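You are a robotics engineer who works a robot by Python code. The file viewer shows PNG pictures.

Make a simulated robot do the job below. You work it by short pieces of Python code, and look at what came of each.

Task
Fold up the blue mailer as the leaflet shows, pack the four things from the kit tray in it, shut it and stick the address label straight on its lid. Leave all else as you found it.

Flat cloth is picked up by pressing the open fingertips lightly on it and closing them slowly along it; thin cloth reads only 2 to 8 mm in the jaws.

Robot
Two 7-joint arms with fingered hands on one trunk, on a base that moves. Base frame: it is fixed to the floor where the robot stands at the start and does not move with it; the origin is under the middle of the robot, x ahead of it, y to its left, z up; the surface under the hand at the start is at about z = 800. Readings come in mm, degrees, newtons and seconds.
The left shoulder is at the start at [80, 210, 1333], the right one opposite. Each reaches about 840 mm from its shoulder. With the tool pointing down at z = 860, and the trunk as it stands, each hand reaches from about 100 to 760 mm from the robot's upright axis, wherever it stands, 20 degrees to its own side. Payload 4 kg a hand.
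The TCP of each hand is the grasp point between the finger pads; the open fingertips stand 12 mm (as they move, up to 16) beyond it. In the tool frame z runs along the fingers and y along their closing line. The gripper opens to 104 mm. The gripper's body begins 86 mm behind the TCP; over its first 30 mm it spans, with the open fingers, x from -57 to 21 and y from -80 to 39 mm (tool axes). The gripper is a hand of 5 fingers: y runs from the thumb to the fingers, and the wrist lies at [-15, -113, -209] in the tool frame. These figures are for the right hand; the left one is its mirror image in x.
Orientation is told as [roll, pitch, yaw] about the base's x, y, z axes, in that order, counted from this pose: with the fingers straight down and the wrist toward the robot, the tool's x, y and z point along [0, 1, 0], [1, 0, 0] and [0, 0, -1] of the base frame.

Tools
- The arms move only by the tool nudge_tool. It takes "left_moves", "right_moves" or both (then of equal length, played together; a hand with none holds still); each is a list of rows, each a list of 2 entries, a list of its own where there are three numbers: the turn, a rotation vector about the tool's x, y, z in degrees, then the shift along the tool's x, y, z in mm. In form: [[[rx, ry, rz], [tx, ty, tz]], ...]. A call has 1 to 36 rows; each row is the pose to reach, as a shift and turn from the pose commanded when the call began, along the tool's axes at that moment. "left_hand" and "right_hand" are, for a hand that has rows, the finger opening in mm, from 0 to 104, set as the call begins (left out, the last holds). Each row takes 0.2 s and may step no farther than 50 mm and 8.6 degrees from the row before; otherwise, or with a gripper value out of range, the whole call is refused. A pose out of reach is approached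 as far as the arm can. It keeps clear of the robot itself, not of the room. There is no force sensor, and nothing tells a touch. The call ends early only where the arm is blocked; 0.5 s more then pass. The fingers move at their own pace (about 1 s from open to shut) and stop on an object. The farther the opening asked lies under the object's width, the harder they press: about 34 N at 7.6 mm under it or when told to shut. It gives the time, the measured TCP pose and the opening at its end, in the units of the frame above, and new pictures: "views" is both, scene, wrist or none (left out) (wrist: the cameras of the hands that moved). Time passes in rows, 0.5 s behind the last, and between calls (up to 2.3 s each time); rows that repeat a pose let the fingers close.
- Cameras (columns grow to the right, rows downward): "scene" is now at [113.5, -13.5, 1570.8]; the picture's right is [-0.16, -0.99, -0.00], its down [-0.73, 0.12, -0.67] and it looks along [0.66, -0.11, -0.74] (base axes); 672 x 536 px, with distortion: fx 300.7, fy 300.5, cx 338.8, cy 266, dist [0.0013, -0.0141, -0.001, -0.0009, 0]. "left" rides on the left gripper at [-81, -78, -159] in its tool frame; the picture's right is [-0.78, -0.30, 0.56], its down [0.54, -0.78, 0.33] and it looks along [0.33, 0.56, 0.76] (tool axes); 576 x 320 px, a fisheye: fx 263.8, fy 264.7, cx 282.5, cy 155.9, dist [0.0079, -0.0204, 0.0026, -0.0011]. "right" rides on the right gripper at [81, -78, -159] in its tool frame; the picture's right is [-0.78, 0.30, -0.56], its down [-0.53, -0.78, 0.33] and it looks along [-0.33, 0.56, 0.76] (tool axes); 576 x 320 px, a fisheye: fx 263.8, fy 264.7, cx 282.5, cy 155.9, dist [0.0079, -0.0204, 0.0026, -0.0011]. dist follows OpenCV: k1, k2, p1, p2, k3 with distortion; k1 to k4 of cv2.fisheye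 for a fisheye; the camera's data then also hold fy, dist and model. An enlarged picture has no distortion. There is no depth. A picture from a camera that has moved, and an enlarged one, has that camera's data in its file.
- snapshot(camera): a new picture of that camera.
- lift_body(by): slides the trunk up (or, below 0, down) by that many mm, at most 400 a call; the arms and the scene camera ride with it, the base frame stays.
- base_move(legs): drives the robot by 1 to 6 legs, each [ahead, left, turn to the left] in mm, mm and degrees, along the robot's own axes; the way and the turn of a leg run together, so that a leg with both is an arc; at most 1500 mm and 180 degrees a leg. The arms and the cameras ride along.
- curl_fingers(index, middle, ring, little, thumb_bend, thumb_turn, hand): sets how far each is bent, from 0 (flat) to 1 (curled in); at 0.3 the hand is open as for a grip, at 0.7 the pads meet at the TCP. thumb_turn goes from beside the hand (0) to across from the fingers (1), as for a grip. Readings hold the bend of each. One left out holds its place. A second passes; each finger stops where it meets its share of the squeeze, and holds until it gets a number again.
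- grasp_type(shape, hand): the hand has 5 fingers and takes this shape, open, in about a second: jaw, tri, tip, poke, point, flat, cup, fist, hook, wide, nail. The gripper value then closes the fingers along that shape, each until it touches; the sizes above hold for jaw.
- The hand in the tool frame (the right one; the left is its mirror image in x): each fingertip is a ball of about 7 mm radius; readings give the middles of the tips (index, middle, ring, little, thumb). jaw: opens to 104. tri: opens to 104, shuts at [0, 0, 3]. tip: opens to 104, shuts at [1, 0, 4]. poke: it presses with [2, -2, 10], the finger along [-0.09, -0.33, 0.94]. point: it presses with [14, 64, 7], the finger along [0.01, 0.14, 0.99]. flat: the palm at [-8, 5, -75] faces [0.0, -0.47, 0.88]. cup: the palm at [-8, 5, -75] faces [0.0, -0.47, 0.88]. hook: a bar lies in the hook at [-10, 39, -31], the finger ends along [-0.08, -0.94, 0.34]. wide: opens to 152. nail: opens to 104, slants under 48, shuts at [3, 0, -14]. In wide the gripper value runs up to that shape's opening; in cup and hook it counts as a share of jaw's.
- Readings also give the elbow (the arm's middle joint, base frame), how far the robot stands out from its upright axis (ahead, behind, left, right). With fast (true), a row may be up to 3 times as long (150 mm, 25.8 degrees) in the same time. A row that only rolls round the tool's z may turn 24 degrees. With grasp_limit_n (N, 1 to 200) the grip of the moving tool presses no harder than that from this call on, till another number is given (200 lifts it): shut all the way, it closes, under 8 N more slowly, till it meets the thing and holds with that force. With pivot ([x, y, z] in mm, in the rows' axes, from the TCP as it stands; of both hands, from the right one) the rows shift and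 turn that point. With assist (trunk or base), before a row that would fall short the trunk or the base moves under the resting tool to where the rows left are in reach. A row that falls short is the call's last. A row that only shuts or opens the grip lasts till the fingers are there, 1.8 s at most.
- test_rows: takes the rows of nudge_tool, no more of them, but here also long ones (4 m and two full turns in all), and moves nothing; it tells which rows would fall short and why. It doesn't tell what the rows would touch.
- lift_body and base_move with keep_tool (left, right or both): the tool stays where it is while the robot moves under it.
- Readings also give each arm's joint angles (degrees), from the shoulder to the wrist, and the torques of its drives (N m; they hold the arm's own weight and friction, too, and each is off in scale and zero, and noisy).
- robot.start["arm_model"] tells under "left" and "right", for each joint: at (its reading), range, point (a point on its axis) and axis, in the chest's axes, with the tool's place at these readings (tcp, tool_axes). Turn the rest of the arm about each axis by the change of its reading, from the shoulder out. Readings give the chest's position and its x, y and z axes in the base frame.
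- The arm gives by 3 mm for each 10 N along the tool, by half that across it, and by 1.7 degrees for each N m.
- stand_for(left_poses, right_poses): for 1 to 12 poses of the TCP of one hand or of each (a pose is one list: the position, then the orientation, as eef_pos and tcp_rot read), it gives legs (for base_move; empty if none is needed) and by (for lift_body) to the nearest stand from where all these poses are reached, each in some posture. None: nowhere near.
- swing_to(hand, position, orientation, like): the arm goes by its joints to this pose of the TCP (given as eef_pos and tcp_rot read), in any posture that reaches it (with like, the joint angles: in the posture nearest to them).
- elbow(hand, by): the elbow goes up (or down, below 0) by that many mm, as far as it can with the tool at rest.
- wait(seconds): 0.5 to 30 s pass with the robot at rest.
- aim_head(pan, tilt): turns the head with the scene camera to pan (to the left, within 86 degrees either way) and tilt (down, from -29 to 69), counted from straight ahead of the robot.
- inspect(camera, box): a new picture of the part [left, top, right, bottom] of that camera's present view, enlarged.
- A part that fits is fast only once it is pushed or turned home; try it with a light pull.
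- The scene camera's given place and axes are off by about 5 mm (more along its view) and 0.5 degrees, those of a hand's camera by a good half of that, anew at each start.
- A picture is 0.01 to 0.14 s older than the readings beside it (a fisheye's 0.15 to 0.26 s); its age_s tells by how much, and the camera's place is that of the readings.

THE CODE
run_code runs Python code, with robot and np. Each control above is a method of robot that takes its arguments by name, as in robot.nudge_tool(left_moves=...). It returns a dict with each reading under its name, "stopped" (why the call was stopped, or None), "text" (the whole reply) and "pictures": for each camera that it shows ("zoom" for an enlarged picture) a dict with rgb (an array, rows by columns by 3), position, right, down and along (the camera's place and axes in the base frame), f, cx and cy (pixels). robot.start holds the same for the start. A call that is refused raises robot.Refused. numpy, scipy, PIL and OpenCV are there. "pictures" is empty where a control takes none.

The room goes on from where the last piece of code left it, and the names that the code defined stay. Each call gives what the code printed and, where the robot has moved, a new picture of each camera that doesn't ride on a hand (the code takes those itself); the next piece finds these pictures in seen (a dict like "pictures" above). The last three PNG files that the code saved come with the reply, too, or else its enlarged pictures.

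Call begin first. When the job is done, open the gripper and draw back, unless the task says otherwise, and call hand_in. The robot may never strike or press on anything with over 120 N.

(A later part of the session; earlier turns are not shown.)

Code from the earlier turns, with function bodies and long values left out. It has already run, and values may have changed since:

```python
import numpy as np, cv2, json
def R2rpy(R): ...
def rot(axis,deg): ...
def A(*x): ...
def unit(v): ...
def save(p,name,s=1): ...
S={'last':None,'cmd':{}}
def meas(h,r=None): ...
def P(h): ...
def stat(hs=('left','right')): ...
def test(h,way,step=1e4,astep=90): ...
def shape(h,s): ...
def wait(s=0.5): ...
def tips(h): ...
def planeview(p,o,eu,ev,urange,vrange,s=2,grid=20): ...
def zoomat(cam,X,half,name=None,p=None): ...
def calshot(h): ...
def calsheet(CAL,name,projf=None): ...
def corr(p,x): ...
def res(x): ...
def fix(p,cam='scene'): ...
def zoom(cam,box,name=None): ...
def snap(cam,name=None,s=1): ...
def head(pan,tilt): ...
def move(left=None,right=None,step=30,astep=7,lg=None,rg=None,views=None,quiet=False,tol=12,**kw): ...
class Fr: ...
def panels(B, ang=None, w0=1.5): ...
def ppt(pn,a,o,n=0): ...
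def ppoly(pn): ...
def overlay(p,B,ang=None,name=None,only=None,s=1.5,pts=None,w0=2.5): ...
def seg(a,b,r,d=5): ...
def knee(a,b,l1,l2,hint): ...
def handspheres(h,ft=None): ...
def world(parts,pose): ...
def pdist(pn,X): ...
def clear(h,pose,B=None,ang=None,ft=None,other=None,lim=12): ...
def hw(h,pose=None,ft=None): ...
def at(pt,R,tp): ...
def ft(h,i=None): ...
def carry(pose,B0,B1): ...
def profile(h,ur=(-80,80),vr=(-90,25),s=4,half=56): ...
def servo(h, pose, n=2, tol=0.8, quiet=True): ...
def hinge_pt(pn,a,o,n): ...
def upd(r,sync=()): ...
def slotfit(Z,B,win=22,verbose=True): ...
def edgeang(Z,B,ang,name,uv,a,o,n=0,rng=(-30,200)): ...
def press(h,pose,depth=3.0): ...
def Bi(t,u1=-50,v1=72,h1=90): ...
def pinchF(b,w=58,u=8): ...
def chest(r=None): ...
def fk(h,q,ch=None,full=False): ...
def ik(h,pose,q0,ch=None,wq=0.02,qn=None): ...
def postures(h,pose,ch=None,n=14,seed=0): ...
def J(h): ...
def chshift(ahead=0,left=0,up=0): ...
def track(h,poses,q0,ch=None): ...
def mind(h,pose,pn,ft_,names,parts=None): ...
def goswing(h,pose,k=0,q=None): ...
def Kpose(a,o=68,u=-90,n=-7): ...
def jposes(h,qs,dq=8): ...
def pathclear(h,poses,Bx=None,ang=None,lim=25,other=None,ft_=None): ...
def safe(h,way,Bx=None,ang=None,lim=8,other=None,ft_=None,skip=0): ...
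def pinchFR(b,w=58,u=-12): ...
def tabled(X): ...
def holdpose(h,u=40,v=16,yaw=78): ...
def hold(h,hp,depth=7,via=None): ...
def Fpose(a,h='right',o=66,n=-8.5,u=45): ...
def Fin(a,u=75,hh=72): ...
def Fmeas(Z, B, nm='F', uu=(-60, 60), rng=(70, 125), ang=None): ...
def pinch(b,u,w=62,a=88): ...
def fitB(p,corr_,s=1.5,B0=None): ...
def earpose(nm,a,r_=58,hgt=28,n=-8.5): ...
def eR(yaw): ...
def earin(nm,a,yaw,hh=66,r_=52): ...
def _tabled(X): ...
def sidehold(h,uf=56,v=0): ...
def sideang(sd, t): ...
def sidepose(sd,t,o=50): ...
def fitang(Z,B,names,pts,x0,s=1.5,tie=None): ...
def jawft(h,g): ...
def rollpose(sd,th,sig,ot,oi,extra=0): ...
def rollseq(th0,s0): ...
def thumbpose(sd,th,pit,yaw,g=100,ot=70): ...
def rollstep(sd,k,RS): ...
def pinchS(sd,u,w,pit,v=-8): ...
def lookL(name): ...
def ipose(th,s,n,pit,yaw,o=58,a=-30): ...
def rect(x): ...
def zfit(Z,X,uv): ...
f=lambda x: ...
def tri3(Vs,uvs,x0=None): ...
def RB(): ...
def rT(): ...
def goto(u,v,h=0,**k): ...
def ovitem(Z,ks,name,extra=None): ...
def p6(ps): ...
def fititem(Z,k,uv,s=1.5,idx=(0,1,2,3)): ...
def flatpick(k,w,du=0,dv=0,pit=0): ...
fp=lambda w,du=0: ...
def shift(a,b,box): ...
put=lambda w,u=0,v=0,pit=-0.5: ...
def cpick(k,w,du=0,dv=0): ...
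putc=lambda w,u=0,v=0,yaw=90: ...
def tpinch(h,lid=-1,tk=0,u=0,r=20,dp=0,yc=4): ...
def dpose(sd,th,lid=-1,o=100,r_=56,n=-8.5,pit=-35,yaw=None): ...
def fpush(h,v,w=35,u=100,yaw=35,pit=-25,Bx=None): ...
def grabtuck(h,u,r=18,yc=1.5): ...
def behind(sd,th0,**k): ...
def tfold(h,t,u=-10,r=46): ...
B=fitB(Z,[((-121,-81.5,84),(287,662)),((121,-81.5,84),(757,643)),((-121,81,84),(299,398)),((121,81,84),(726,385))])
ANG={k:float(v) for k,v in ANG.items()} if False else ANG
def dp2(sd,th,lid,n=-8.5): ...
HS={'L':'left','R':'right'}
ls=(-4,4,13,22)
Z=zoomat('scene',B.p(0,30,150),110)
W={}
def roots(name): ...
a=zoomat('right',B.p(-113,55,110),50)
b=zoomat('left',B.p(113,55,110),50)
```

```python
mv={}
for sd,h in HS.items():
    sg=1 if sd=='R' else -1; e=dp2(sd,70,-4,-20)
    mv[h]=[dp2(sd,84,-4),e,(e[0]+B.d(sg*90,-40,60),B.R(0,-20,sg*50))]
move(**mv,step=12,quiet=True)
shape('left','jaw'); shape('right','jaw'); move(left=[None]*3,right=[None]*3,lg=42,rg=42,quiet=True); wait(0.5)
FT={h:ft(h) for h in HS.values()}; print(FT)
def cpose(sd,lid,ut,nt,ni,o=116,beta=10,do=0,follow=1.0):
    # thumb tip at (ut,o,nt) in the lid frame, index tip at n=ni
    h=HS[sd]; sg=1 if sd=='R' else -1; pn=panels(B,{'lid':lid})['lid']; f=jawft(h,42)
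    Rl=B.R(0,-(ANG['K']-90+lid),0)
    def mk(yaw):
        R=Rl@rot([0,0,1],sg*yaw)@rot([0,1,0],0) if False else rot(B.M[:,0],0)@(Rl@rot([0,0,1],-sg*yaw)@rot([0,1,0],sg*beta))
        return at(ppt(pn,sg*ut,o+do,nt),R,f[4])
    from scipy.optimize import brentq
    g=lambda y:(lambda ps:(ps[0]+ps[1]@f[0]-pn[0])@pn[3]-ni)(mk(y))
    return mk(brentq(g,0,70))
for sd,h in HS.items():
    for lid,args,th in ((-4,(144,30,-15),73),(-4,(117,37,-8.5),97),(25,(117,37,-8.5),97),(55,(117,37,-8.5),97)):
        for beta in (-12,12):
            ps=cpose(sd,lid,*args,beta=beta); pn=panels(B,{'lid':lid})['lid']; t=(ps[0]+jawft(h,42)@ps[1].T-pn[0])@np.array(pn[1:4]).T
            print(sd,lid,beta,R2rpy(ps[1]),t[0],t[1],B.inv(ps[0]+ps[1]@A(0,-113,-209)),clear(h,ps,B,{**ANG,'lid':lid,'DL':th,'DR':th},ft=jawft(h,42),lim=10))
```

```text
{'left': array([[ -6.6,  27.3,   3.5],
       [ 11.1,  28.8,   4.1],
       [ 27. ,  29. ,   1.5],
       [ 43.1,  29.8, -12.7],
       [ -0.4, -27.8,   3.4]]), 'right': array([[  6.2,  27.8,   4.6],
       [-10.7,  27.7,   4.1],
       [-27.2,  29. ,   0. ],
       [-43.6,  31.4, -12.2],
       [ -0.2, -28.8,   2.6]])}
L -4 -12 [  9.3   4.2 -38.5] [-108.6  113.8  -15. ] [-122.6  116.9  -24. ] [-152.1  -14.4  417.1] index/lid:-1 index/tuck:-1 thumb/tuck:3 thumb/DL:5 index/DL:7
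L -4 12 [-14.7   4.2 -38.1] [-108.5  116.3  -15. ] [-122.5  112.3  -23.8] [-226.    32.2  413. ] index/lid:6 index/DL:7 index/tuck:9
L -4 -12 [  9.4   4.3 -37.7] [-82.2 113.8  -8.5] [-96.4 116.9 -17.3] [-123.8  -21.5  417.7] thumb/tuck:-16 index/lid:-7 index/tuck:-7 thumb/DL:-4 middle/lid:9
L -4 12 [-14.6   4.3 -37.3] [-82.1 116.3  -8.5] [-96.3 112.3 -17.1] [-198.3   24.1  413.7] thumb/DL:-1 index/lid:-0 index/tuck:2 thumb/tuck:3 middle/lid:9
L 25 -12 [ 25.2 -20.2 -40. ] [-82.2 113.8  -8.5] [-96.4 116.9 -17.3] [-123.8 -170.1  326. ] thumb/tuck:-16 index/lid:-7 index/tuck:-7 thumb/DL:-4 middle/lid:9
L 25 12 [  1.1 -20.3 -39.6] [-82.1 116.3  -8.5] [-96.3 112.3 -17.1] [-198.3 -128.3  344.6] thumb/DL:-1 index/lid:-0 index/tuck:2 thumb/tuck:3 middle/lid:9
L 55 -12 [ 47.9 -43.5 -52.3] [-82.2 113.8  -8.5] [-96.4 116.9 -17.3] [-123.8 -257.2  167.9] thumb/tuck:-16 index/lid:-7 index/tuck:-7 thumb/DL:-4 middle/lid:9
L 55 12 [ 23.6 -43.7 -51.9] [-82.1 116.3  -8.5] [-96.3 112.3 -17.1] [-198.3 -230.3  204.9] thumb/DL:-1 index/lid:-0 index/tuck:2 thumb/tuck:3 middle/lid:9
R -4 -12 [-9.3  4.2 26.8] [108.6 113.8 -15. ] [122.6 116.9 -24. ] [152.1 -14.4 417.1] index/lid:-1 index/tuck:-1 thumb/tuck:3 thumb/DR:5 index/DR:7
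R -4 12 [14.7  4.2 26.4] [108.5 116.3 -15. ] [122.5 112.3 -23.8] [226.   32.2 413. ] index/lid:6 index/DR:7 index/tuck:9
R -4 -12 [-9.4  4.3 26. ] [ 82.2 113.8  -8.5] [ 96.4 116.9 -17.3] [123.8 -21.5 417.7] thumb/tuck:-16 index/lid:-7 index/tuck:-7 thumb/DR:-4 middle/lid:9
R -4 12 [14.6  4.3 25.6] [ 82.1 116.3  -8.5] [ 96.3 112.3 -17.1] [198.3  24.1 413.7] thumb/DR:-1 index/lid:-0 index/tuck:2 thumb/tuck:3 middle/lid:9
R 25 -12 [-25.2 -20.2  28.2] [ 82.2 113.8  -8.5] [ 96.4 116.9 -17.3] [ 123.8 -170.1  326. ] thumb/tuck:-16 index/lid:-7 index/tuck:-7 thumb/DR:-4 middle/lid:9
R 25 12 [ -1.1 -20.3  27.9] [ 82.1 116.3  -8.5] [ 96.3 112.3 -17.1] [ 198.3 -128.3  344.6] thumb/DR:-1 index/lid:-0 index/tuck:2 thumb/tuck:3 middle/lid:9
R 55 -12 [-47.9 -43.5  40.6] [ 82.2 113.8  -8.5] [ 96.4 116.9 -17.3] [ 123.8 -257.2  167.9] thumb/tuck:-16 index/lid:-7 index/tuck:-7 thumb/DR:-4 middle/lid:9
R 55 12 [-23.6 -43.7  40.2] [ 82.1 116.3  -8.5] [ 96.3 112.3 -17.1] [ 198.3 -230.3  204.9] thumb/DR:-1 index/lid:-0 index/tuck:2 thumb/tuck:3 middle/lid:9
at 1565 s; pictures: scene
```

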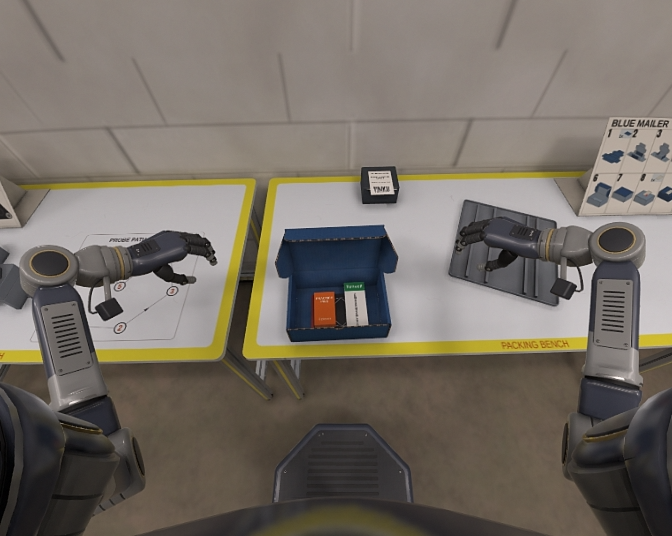

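```python
ANG.update(DL=73,DR=72)
cp_=lambda sd,lid,*a,**k: cpose(sd,lid,*a,beta=16,**k)
W={}; ok=True
for sd,h in HS.items():
    sg=1 if sd=='R' else -1
    e=cp_(sd,-4,143,30,-15)
    W[h]=[(e[0]+B.d(sg*60,-10,70),e[1]),(e[0]+B.d(sg*18,3,45),e[1]),e]
    path=[cp_(sd,-4,130,34,-11),cp_(sd,-4,117,37,-8.5)]+[cp_(sd,l,117,37,-8.5) for l in (10,25,40,55)]
    t_=test(h,W[h]+path,astep=30); print(t_[:200]); ok&='every row' in t_
    print([clear(h,w,B,ANG,lim=8) for w in W[h]])
if ok:
    for h in W: safe(h,W[h],B,ANG,lim=3)
    move(left=W['left'][:2],right=W['right'][:2],step=20,quiet=True)
    for h in W: servo(h,W[h][1])
    move(left=W['left'][2:],right=W['right'][2:],step=8,quiet=True)
    print(B.inv(tips('left')),B.inv(tips('right')))
    Z=zoomat('scene',B.p(0,30,150),125);overlay(Z,B,ANG,'z1.png'); stat()
```

```text
every row is in reach
left fingertips at the last pose, as now bent (base frame): [[566.0, -56.0, 958.0], [576.0, -43.0, 962.0], [584.0, -30.0, 968.0], [585.0, -15.0, 982.0], [544.0, -19.0, 922.0]]
['', '', 'index/lid:6 index/DL:7']
every row is in reach
right fingertips at the last pose, as now bent (base frame): [[551.0, -218.0, 959.0], [558.0, -233.0, 963.0], [563.0, -248.0, 970.0], [562.0, -262.0, 984.0], [521.0, -250.0, 922.
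['', '', 'index/lid:6 index/DR:7']
[[-107.5  103.6  199.7]
 [-120.9  113.3  193.3]
 [-134.4  121.8  190.6]
 [-150.4  133.5  198.8]
 [-141.9   60.1  201.7]] [[106.7 107.2 199.5]
 [120.6 115.5 194.6]
 [134.3 125.5 193.1]
 [149.2 138.3 199.2]
 [142.5  63.1 203.5]]
left pos [ 662.7  -18.3 1002.8] rpy [-18.8   4.1 -38.1] err [-2.1  0.3 -0.2] 0.2 grip 41.3 J [40, 43, -54, 80, 58, -76, -7] elb [377, 234, 1107]
right pos [ 639.9 -273.1 1003.9] rpy [18.7  4.2 26.4] err [1.2 0.4 0.9] 0.1 grip 42.4 J [35, 49, -56, 74, 63, -74, -9] elb [300, -460, 1129]
t 1571.3 stopped None
at 1571 s; pictures: scene, z1.png
```

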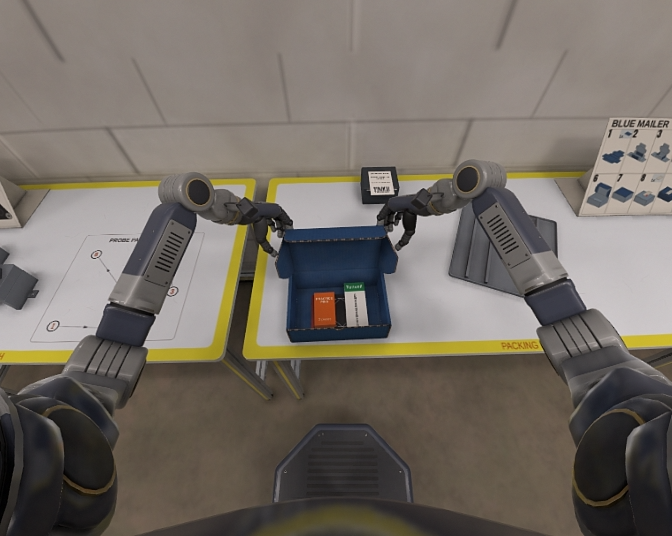

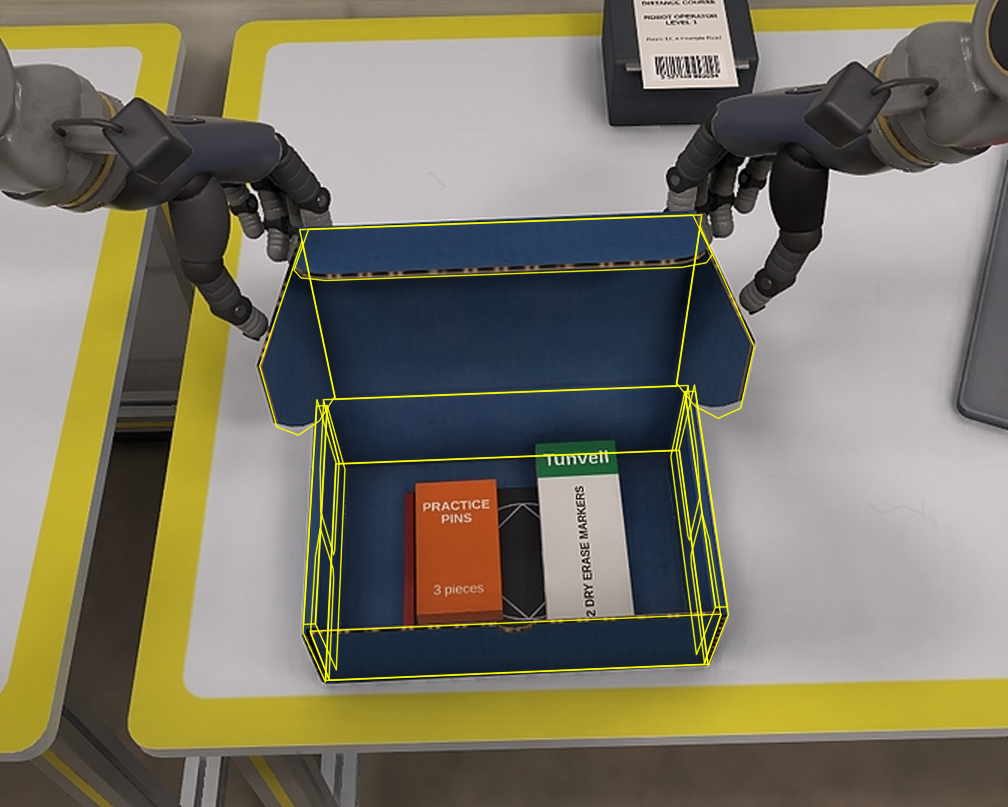

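```python
def both(f,seq,**k): move(left=[f('L',*a) for a in seq],right=[f('R',*a) for a in seq],quiet=True,**k)
both(cp_,[(-4,130,34,-12),(-4,116.5,37,-9)],step=5)
print(B.inv(tips('left'))[[0,4]],B.inv(tips('right'))[[0,4]])
Z=zoomat('scene',B.p(0,30,150),115);overlay(Z,B,{**ANG,'DL':97,'DR':97},'z0.png')
both(cp_,[(5,116.5,37,-8.5),(15,116.5,37,-8.5)],step=5,astep=3)
print(B.inv(tips('left'))[[0,4]],B.inv(tips('right'))[[0,4]])
Z=zoomat('scene',B.p(0,30,150),115);overlay(Z,B,{**ANG,'DL':97,'DR':97,'lid':15},'z1.png')
```

```text
[[ -81.9   97.3  199.1]
 [-118.2   51.5  201.3]] [[ 81.2 101.7 197.8]
 [116.1  55.9 201.3]]
[[ -79.9   59.5  199. ]
 [-113.6   19.6  187.1]] [[ 78.9  62.2 196.9]
 [113.8  18.8 186.7]]
at 1575 s; pictures: scene, z0.png, z1.png
```

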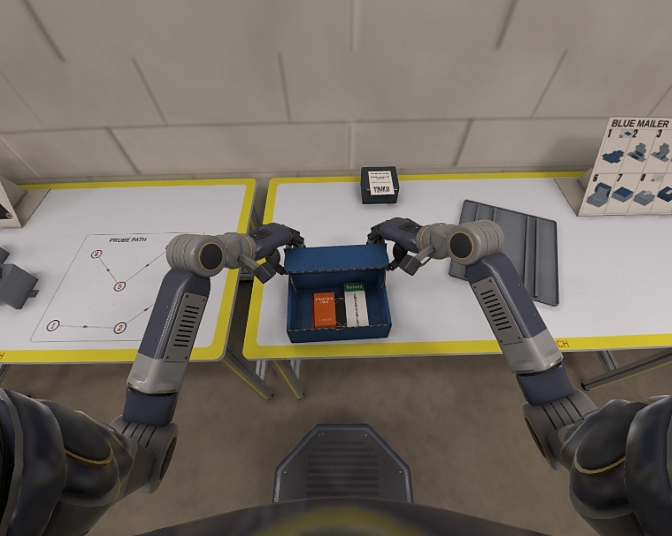

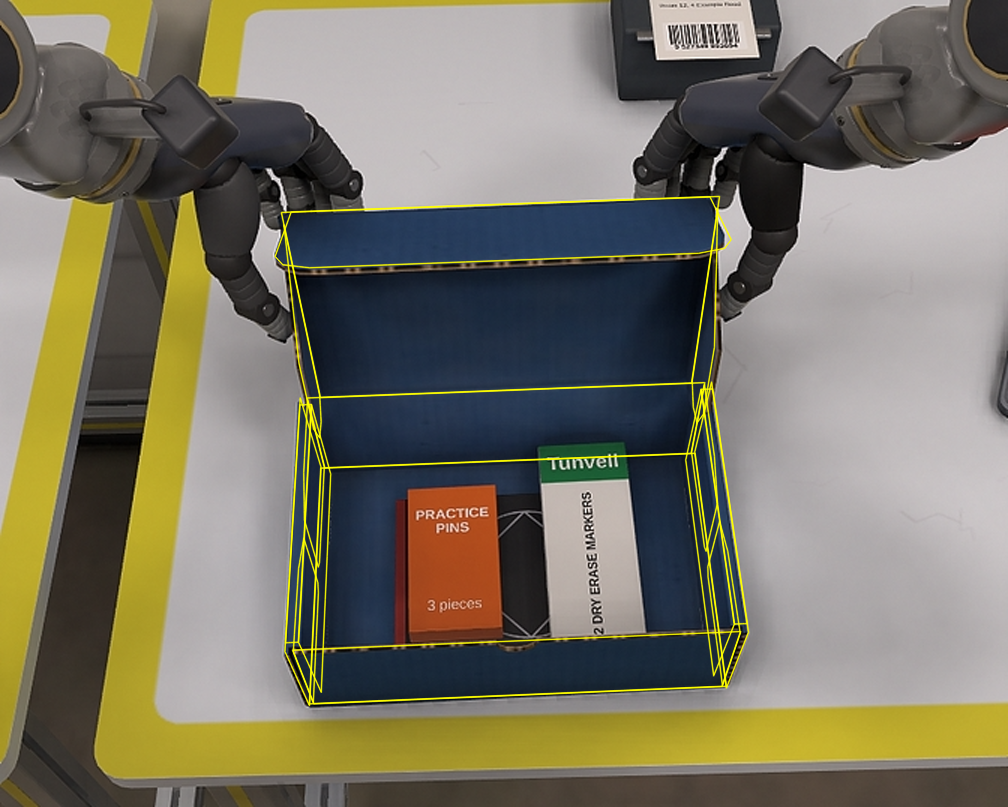

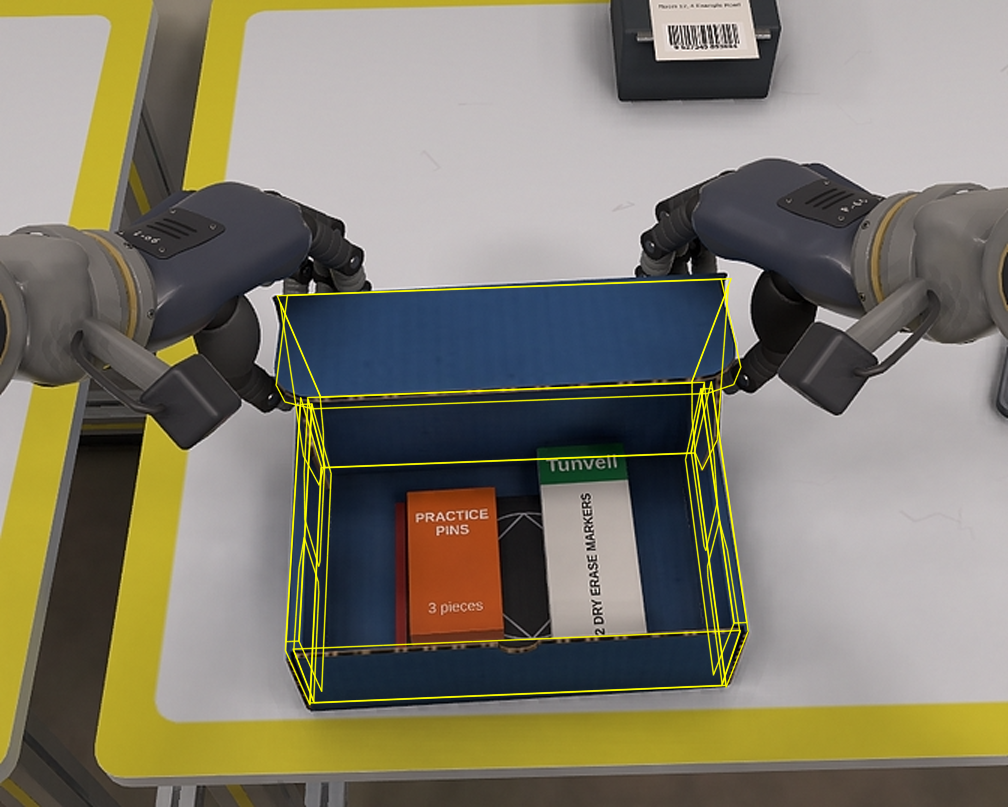

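```python
B=B.sub(0,-1.5,0)
both(cp_,[(24,115.5,37,-8.5)],step=5,astep=3)
def roots(name,v=30,w=100):
    a=zoomat('scene',B.p(-113,v,w),34); b=zoomat('scene',B.p(113,v,w),34); save(np.hstack([a['rgb'],b['rgb']]),name)
roots('z0.png')
a=snap('left'); b=snap('right'); save(np.hstack([a['rgb'],b['rgb']]),'r.png')
Z=zoomat('scene',B.p(0,30,150),115);overlay(Z,B,{**ANG,'DL':97,'DR':97,'lid':24},'z1.png')
```

```text
at 1577 s; pictures: scene, z0.png, r.png, z1.png
```

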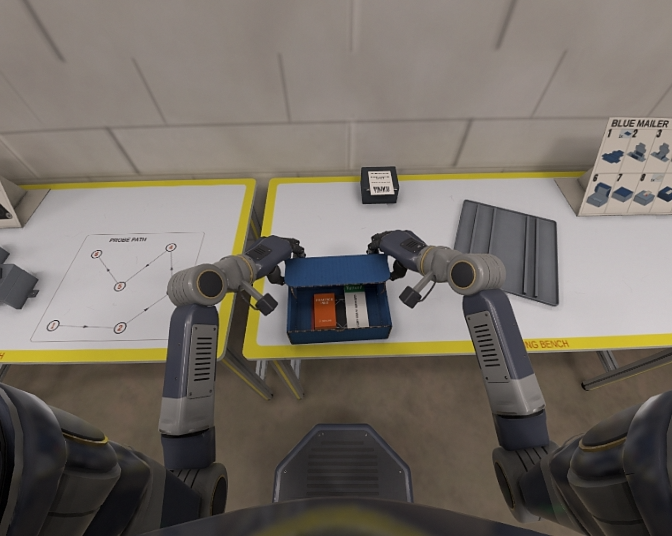

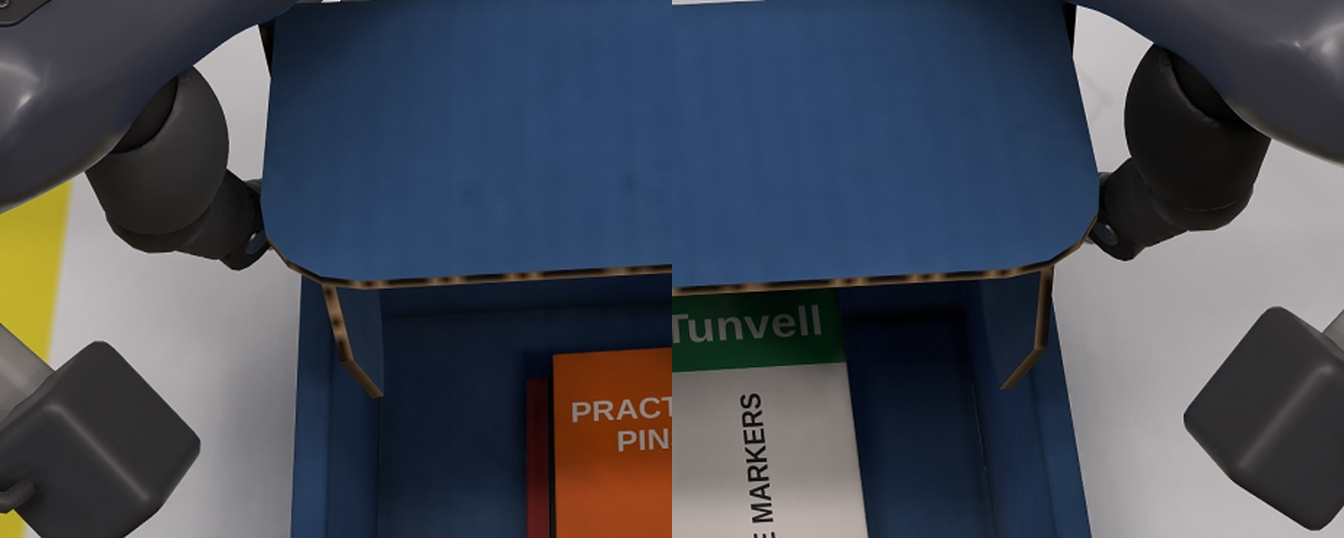

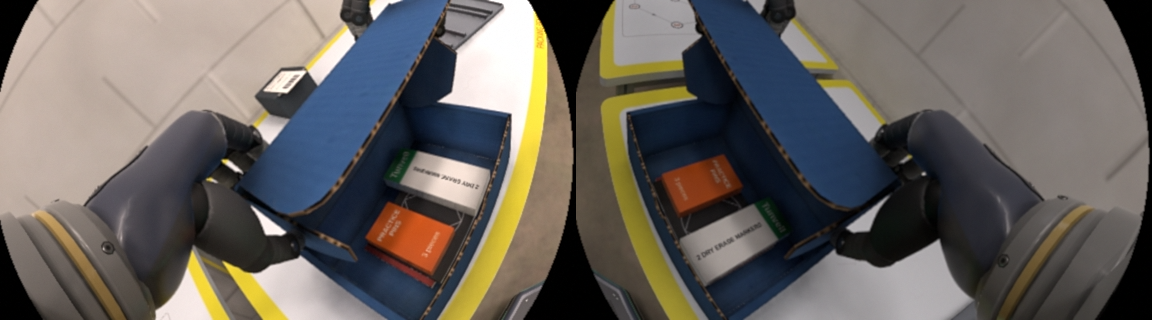

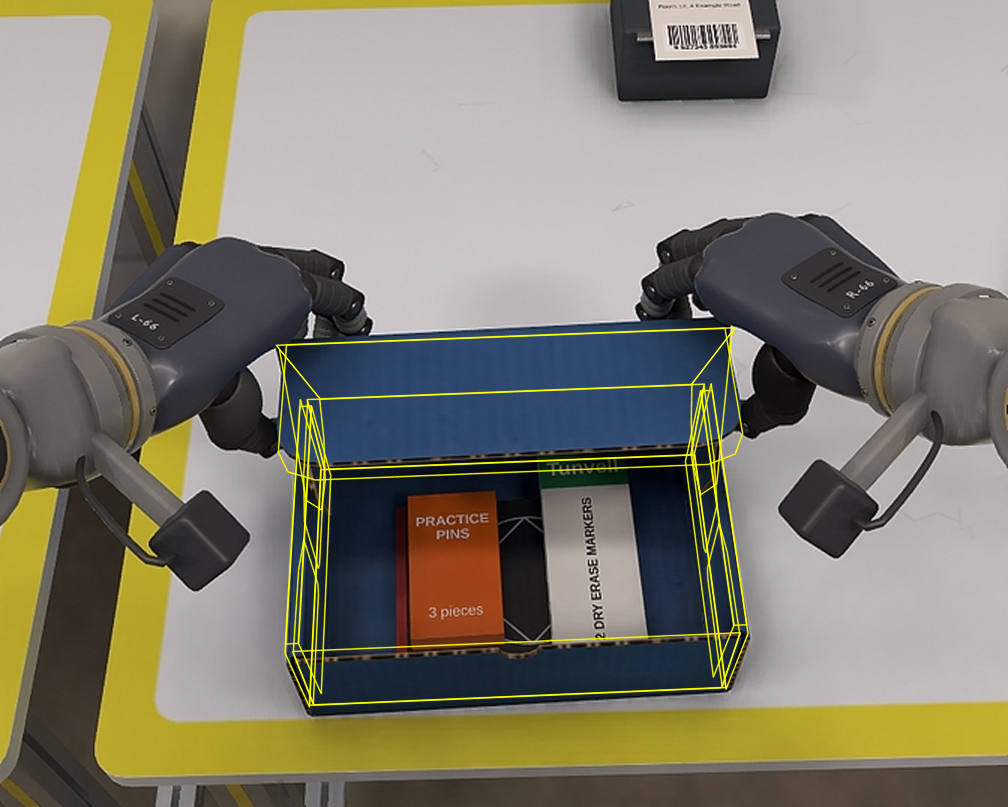

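```python
B=B.sub(0,-3,0)
both(cp_,[(l,116,37,-8.5) for l in (32,40,47,54)],step=5,astep=3)
print(B.inv(tips('left'))[[0,4]],B.inv(tips('right'))[[0,4]])
a=snap('left'); b=snap('right'); save(np.hstack([a['rgb'],b['rgb']]),'r.png')
Z=zoomat('scene',B.p(0,0,120),115);overlay(Z,B,{**ANG,'DL':97,'DR':97,'lid':54},'z1.png'); save(Z,'z0.png'); stat()
```

```text
[[ -80.5   -7.5  162.1]
 [-115.3  -33.8  126.1]] [[ 79.2  -4.4 160.5]
 [114.6 -32.  125.1]]
left pos [549.  -33.5 946.3] rpy [ 18.2 -43.3 -50.7] err [-2.2  0.2 -0. ] 0.5 grip 39.1 J [28, -26, -13, 101, 88, -42, -116] elb [77, 71, 1076]
right pos [ 531.7 -234.5  946.2] rpy [-18.2 -42.9  39.1] err [ 1.2  1.2 -0.1] 0.4 grip 40.9 J [68, -30, -36, 99, 71, -63, -117] elb [105, -140, 1082]
t 1581.1 stopped None
at 1581 s; pictures: scene, r.png, z1.png, z0.png
```

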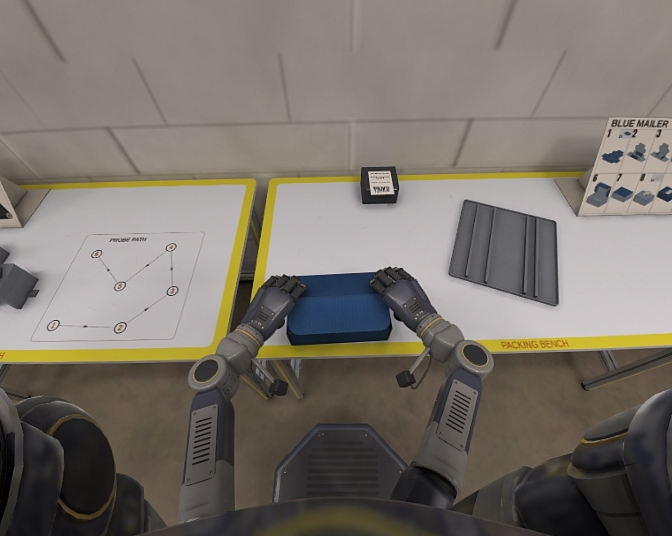

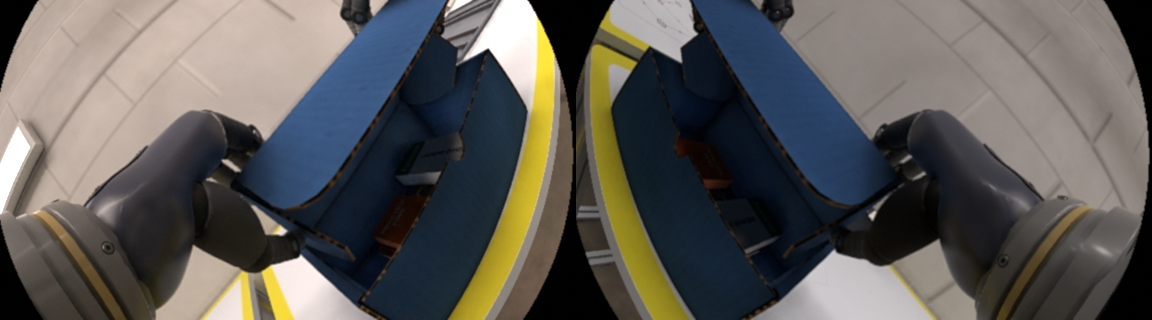

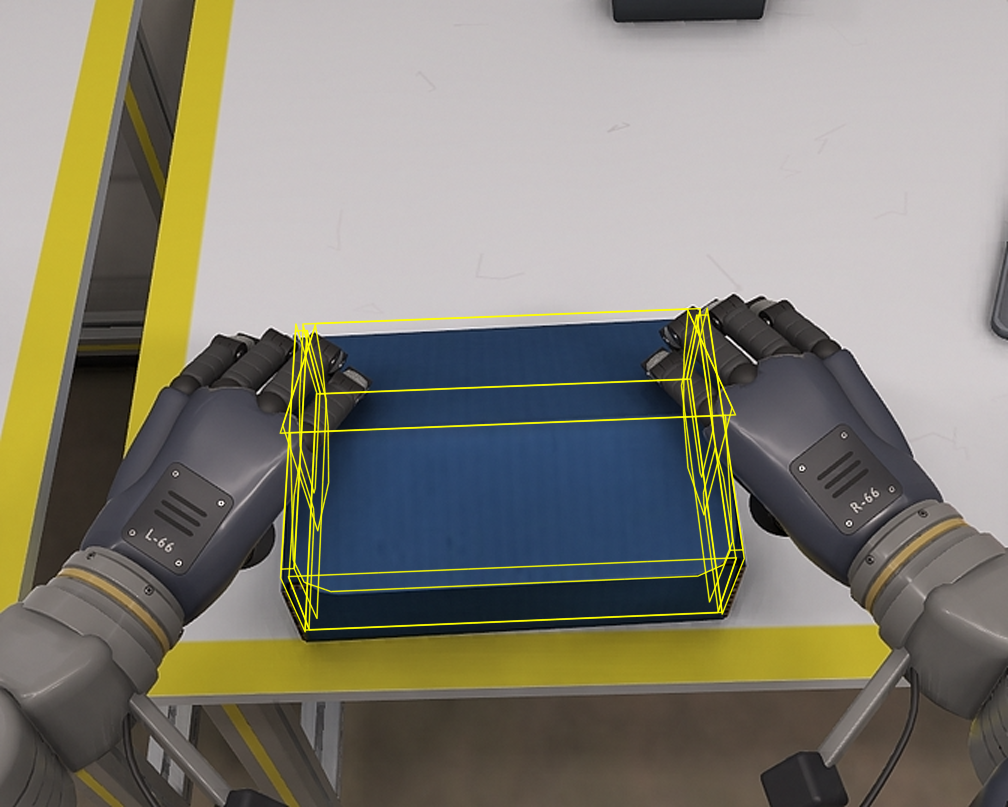

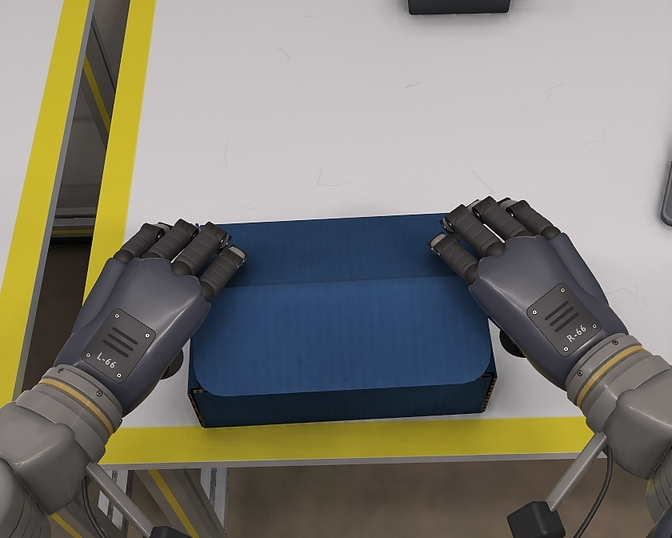

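```python
B=B.sub(0,-2.5,0)
both(cp_,[(54,125,37,-8.5)],step=4)
ANG.update(lid=53,DL=90,DR=90)
def tjaw(phi,th,u=20,of=122,rt=40,h='right',extra=0):
    pn=panels(B,{'lid':phi,'tuck':th})
    c=ppt(pn['lid'],u,of,-8.5-extra); a=ppt(pn['tuck'],u,rt,-9-extra); y=unit(c-a); x=B.d(-1,0,0)
    R=np.c_[x,y,np.cross(x,y)]
    return ((a+c)/2-3.3*R[:,2],R),np.linalg.norm(c-a)-15
for phi,th,ex in ((53,66,8),(53,66,0),(54,80,0),(55,95,0),(57,108,0),(61,108,0),(66,106,0)):
    ps,g=tjaw(phi,th,extra=ex); pn=panels(B,{'lid':phi,'tuck':th})
    print(phi,th,B.inv(ps[0]),R2rpy(ps[1]),round(g,1),'tip',B.inv(ppt(pn['tuck'],0,78))[1:],clear('right',ps,B,{**ANG,'lid':phi,'tuck':th},ft=jawft('right',g),other=hw('left'),lim=8))
c=meas('right'); p0,g0=tjaw(53,66,extra=8)
way=[(c[0]+B.d(25,5,25),c[1]),(c[0]+B.d(50,-10,75),B.R(0,-20,30)),(p0[0]+B.d(20,0,50),p0[1]),p0]
print([clear('right',w,B,ANG,other=hw('left'),lim=8) for w in way])
print(test('right',way+[tjaw(*q)[0] for q in ((55,95),(57,108),(66,106))],astep=30))
```

```text
53 66 [ 20.  -44.5 178. ] [ 0.   3.  -5.9] 65.4 tip [-110.4  143.9] middle/lid:7 index/lid:8
53 66 [ 20.  -45.1 171.3] [ 0.   2.7 -5.9] 56.6 tip [-110.4  143.9] middle/lid:-1 index/lid:-0 thumb/tuck:0 ring/lid:3
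54 80 [ 20.  -45.  164.5] [ 0.  -5.9 -5.9] 53.0 tip [-100.2  125.2] middle/lid:-1 index/lid:-0 thumb/tuck:0 ring/lid:3
55 95 [ 20.  -43.5 158. ] [  0.  -15.2  -5.9] 48.0 tip [-84.9 109.3] middle/lid:-1 index/lid:-0 thumb/tuck:0 ring/lid:2
57 108 [ 20.  -42.6 150.8] [ -0.  -24.5  -5.9] 42.8 tip [-69.4  96.7] middle/lid:-1 index/lid:-1 thumb/tuck:0 ring/lid:2
61 108 [ 20.  -46.9 141.9] [  0.  -28.5  -5.9] 42.8 tip [-69.9  86.2] middle/lid:-1 index/lid:-1 thumb/tuck:0 ring/lid:2
66 106 [ 20.  -52.1 130.8] [ -0.  -32.4  -5.9] 43.7 tip [-72.1  73.4] middle/lid:-1 index/lid:-1 thumb/tuck:0 ring/lid:2
['', '', '', 'middle/lid:0 index/lid:0 thumb/tuck:1 ring/lid:4']
every row is in reach
right fingertips at the last pose, as now bent (base frame): [[532.0, -146.0, 943.0], [530.0, -163.0, 943.0], [526.0, -180.0, 946.0], [521.0, -194.0, 958.0], [483.0, -146.0, 914.0]]
at 1582 s; pictures: scene
```

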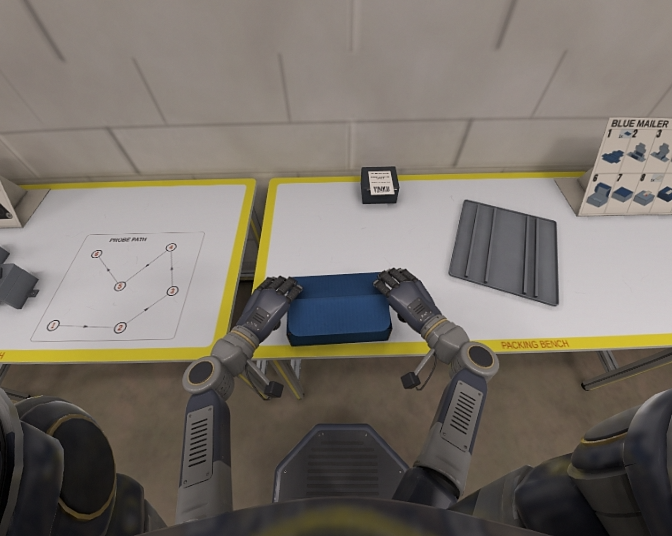

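```python
move(right=way[:1],step=8,quiet=True)
move(right=way[1:3],step=18,rg=66,grasp_limit_n=200,quiet=True); servo('right',way[2])
Z=zoomat('scene',B.p(0,0,120),115);overlay(Z,B,ANG,'z0.png')
a=zoom('left',[300,0,560,260]); overlay(a,B,ANG,'r.png',only=['F','tuck','lid']); stat()
```

```text
left pos [548.1 -24.9 945.6] rpy [ 18.2 -43.1 -50.7] err [-1.5 -0.4 -0.7] 0.4 grip 38.5 J [29, -26, -11, 101, 88, -44, -116] elb [72, 68, 1072]
right pos [ 511.2 -172.9 1029. ] rpy [ 0.1  3.4 -6.1] err [0. 0. 0.] 0.0 grip 65.5 J [18, 29, -64, 114, 2, -102, 48] elb [270, -376, 1066]
t 1587.2 stopped None
at 1587 s; pictures: scene, z0.png, r.png
```

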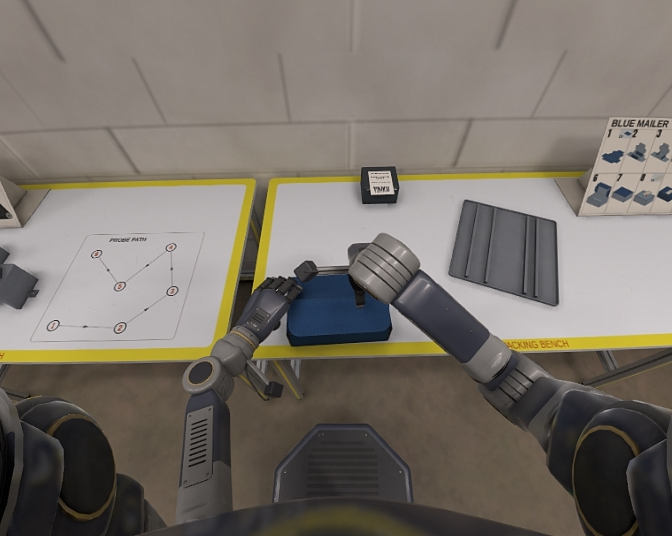

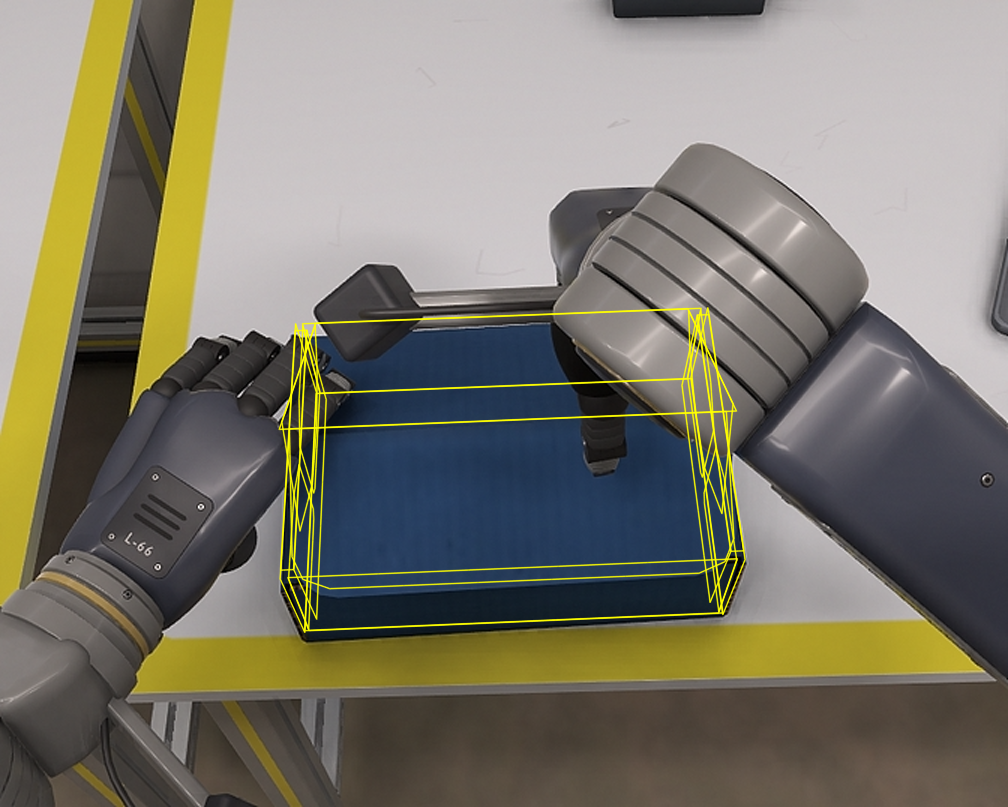

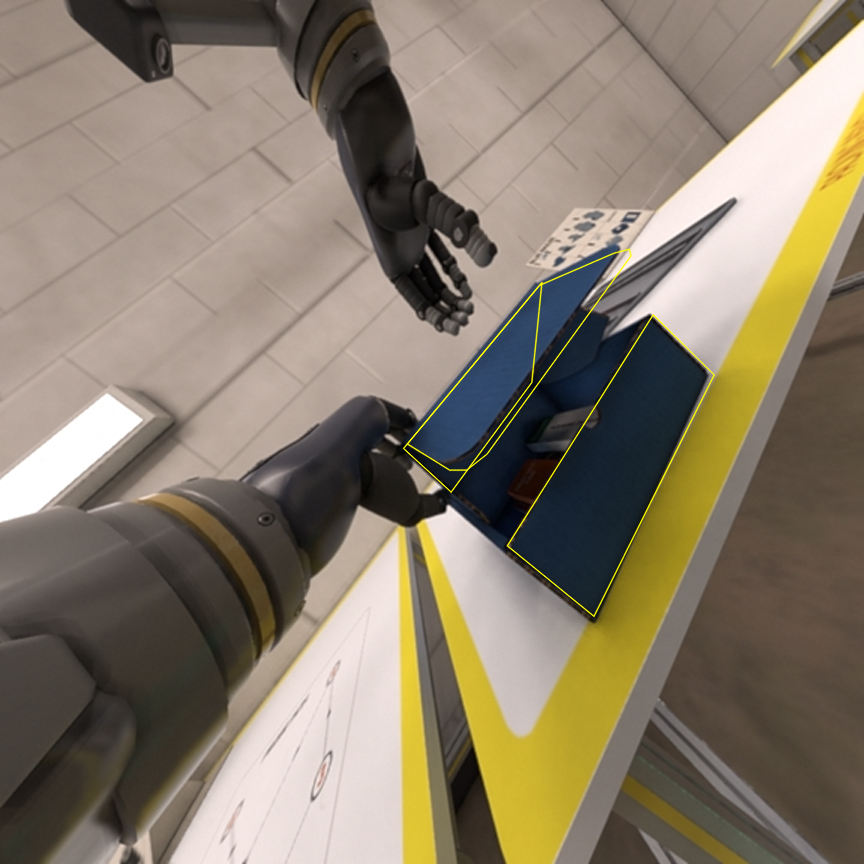

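```python
B=B.sub(0,-2.5,0.3)
p0,g0=tjaw(53,63,extra=7)
move(right=[p0],step=10,quiet=True); servo('right',p0,n=1)
def tstep(phi,th,setg=True):
    ps,g=tjaw(phi,th)
    move(right=[ps],step=4,astep=3,quiet=True,**({'rg':float(g)} if setg else {}))
    print(phi,th,round(g,1),S['last']['right_grip_width'],B.inv(tips('right'))[[1,4]].tolist(),'err',B.inv(meas('right')[0])-B.inv(P('right')))
tstep(53,68); tstep(54,88)
a=zoomat('left',B.p(-20,-70,110),60); overlay(a,B,{**ANG,'lid':54,'tuck':88},'r0.png',only=['F','tuck','lid'])
tstep(56,108); wait(0.5)
a=zoomat('left',B.p(-20,-70,110),60); overlay(a,B,{**ANG,'lid':56,'tuck':108},'r.png',only=['F','tuck','lid'])
Z=zoomat('scene',B.p(0,0,120),115);overlay(Z,B,{**ANG,'lid':56,'tuck':108},'z0.png',only=['F','tuck','lid'])
```

```text
53 68 56.2 56.0 [[30.665164572515557, -8.980030475541875, 166.7432519834092], [19.63287542985041, -80.42294532882352, 170.00798988090992]] err [ 0.  -0.2  1.6]
54 88 50.5 42.5 [[29.442200438623317, -16.039209184004662, 164.8947196482044], [19.10412921338735, -74.67870159883203, 155.09348438557822]] err [-1.7 -1.3  1.9]
56 108 42.8 42.9 [[30.359679044615365, -15.216243355258847, 161.4397809029283], [19.82018592899029, -70.65339240413697, 138.9513040714894]] err [-0.9 -1.8  1.2]
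at 1593 s; pictures: scene, r0.png, r.png, z0.png
```

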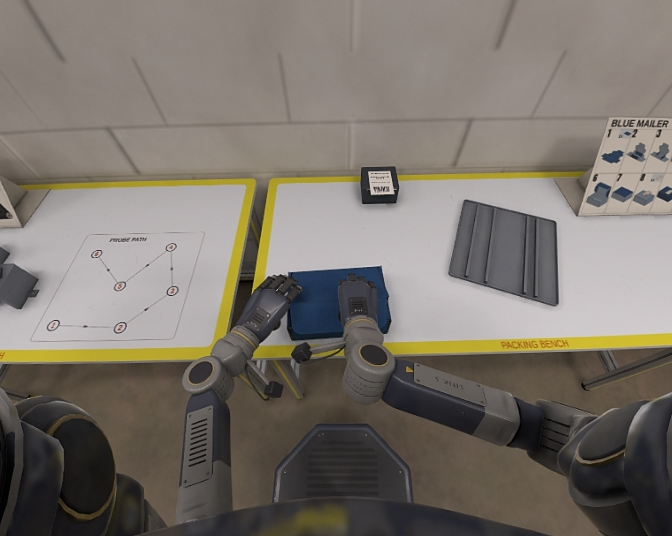

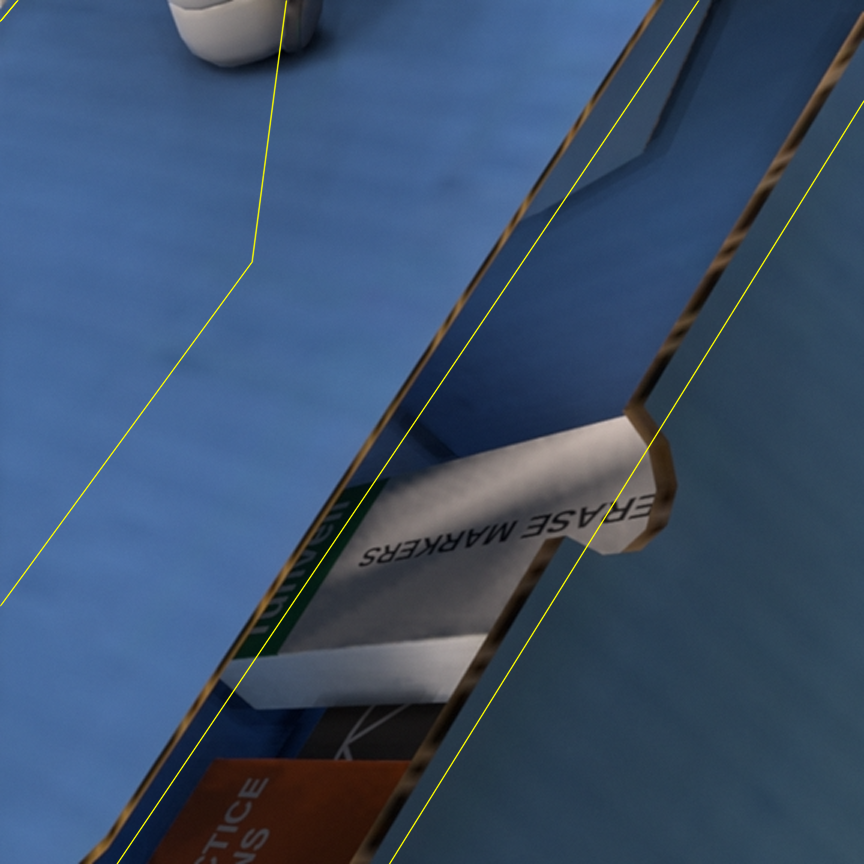

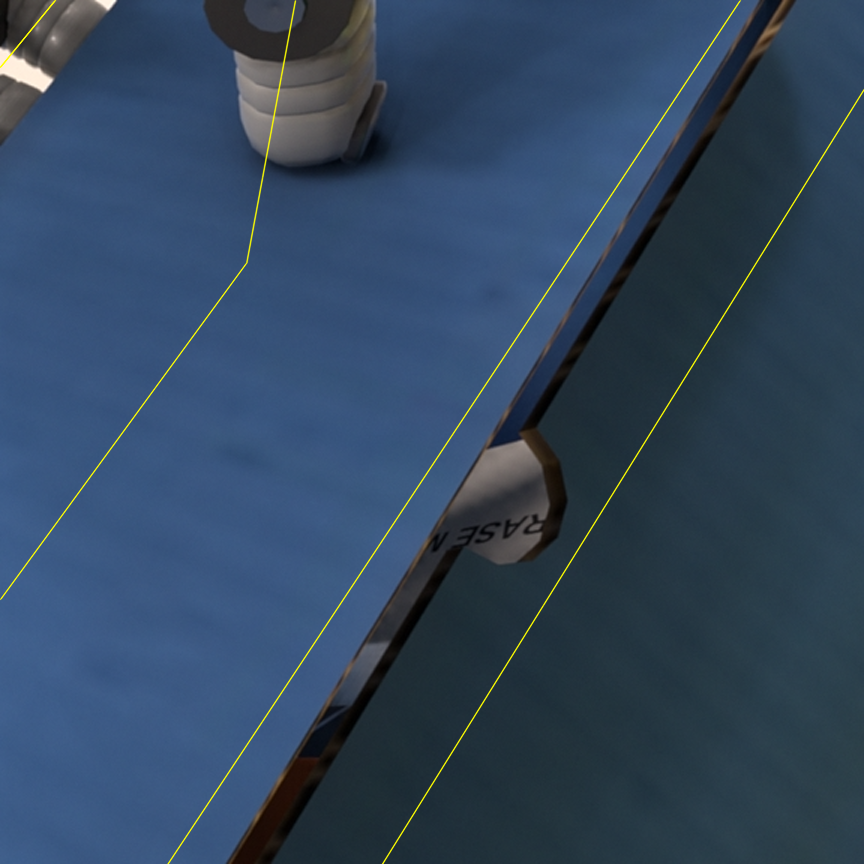

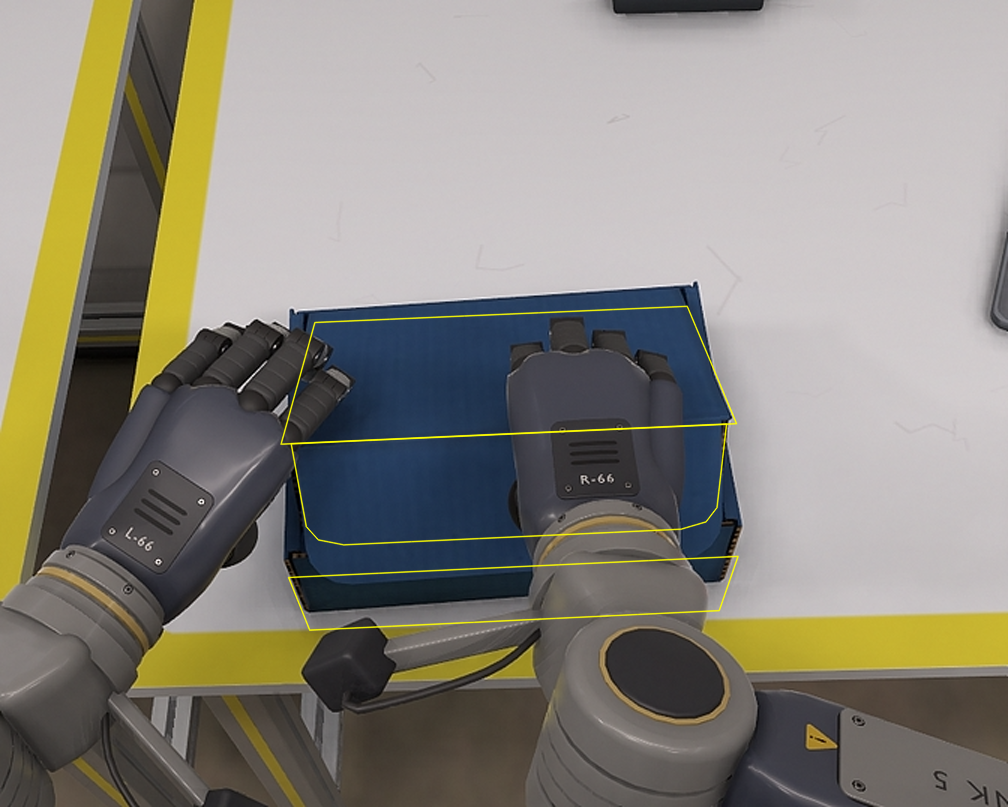

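```python
ps,g=tjaw(54,88)
move(right=[ps],step=4,astep=3,quiet=True,rg=56)
move(right=[(p0[0]+B.d(0,6,0),p0[1]),(p0[0]+B.d(20,10,45),p0[1]),(p0[0]+B.d(130,10,70),B.R(0,0,20))],step=10,quiet=True,rg=75)
Z=zoomat('scene',B.p(0,0,100),100);overlay(Z,B.sub(0,13,0.7),{**ANG,'lid':56,'tuck':66},'z0.png',only=['F','tuck','lid','base']); save(Z,'z1.png')
a=zoom('left',[300,0,560,260]); overlay(a,B.sub(0,13,0.7),{**ANG,'lid':56,'tuck':66},'r.png',only=['F','tuck','lid'])
```

```text
at 1599 s; pictures: scene, z0.png, z1.png, r.png
```

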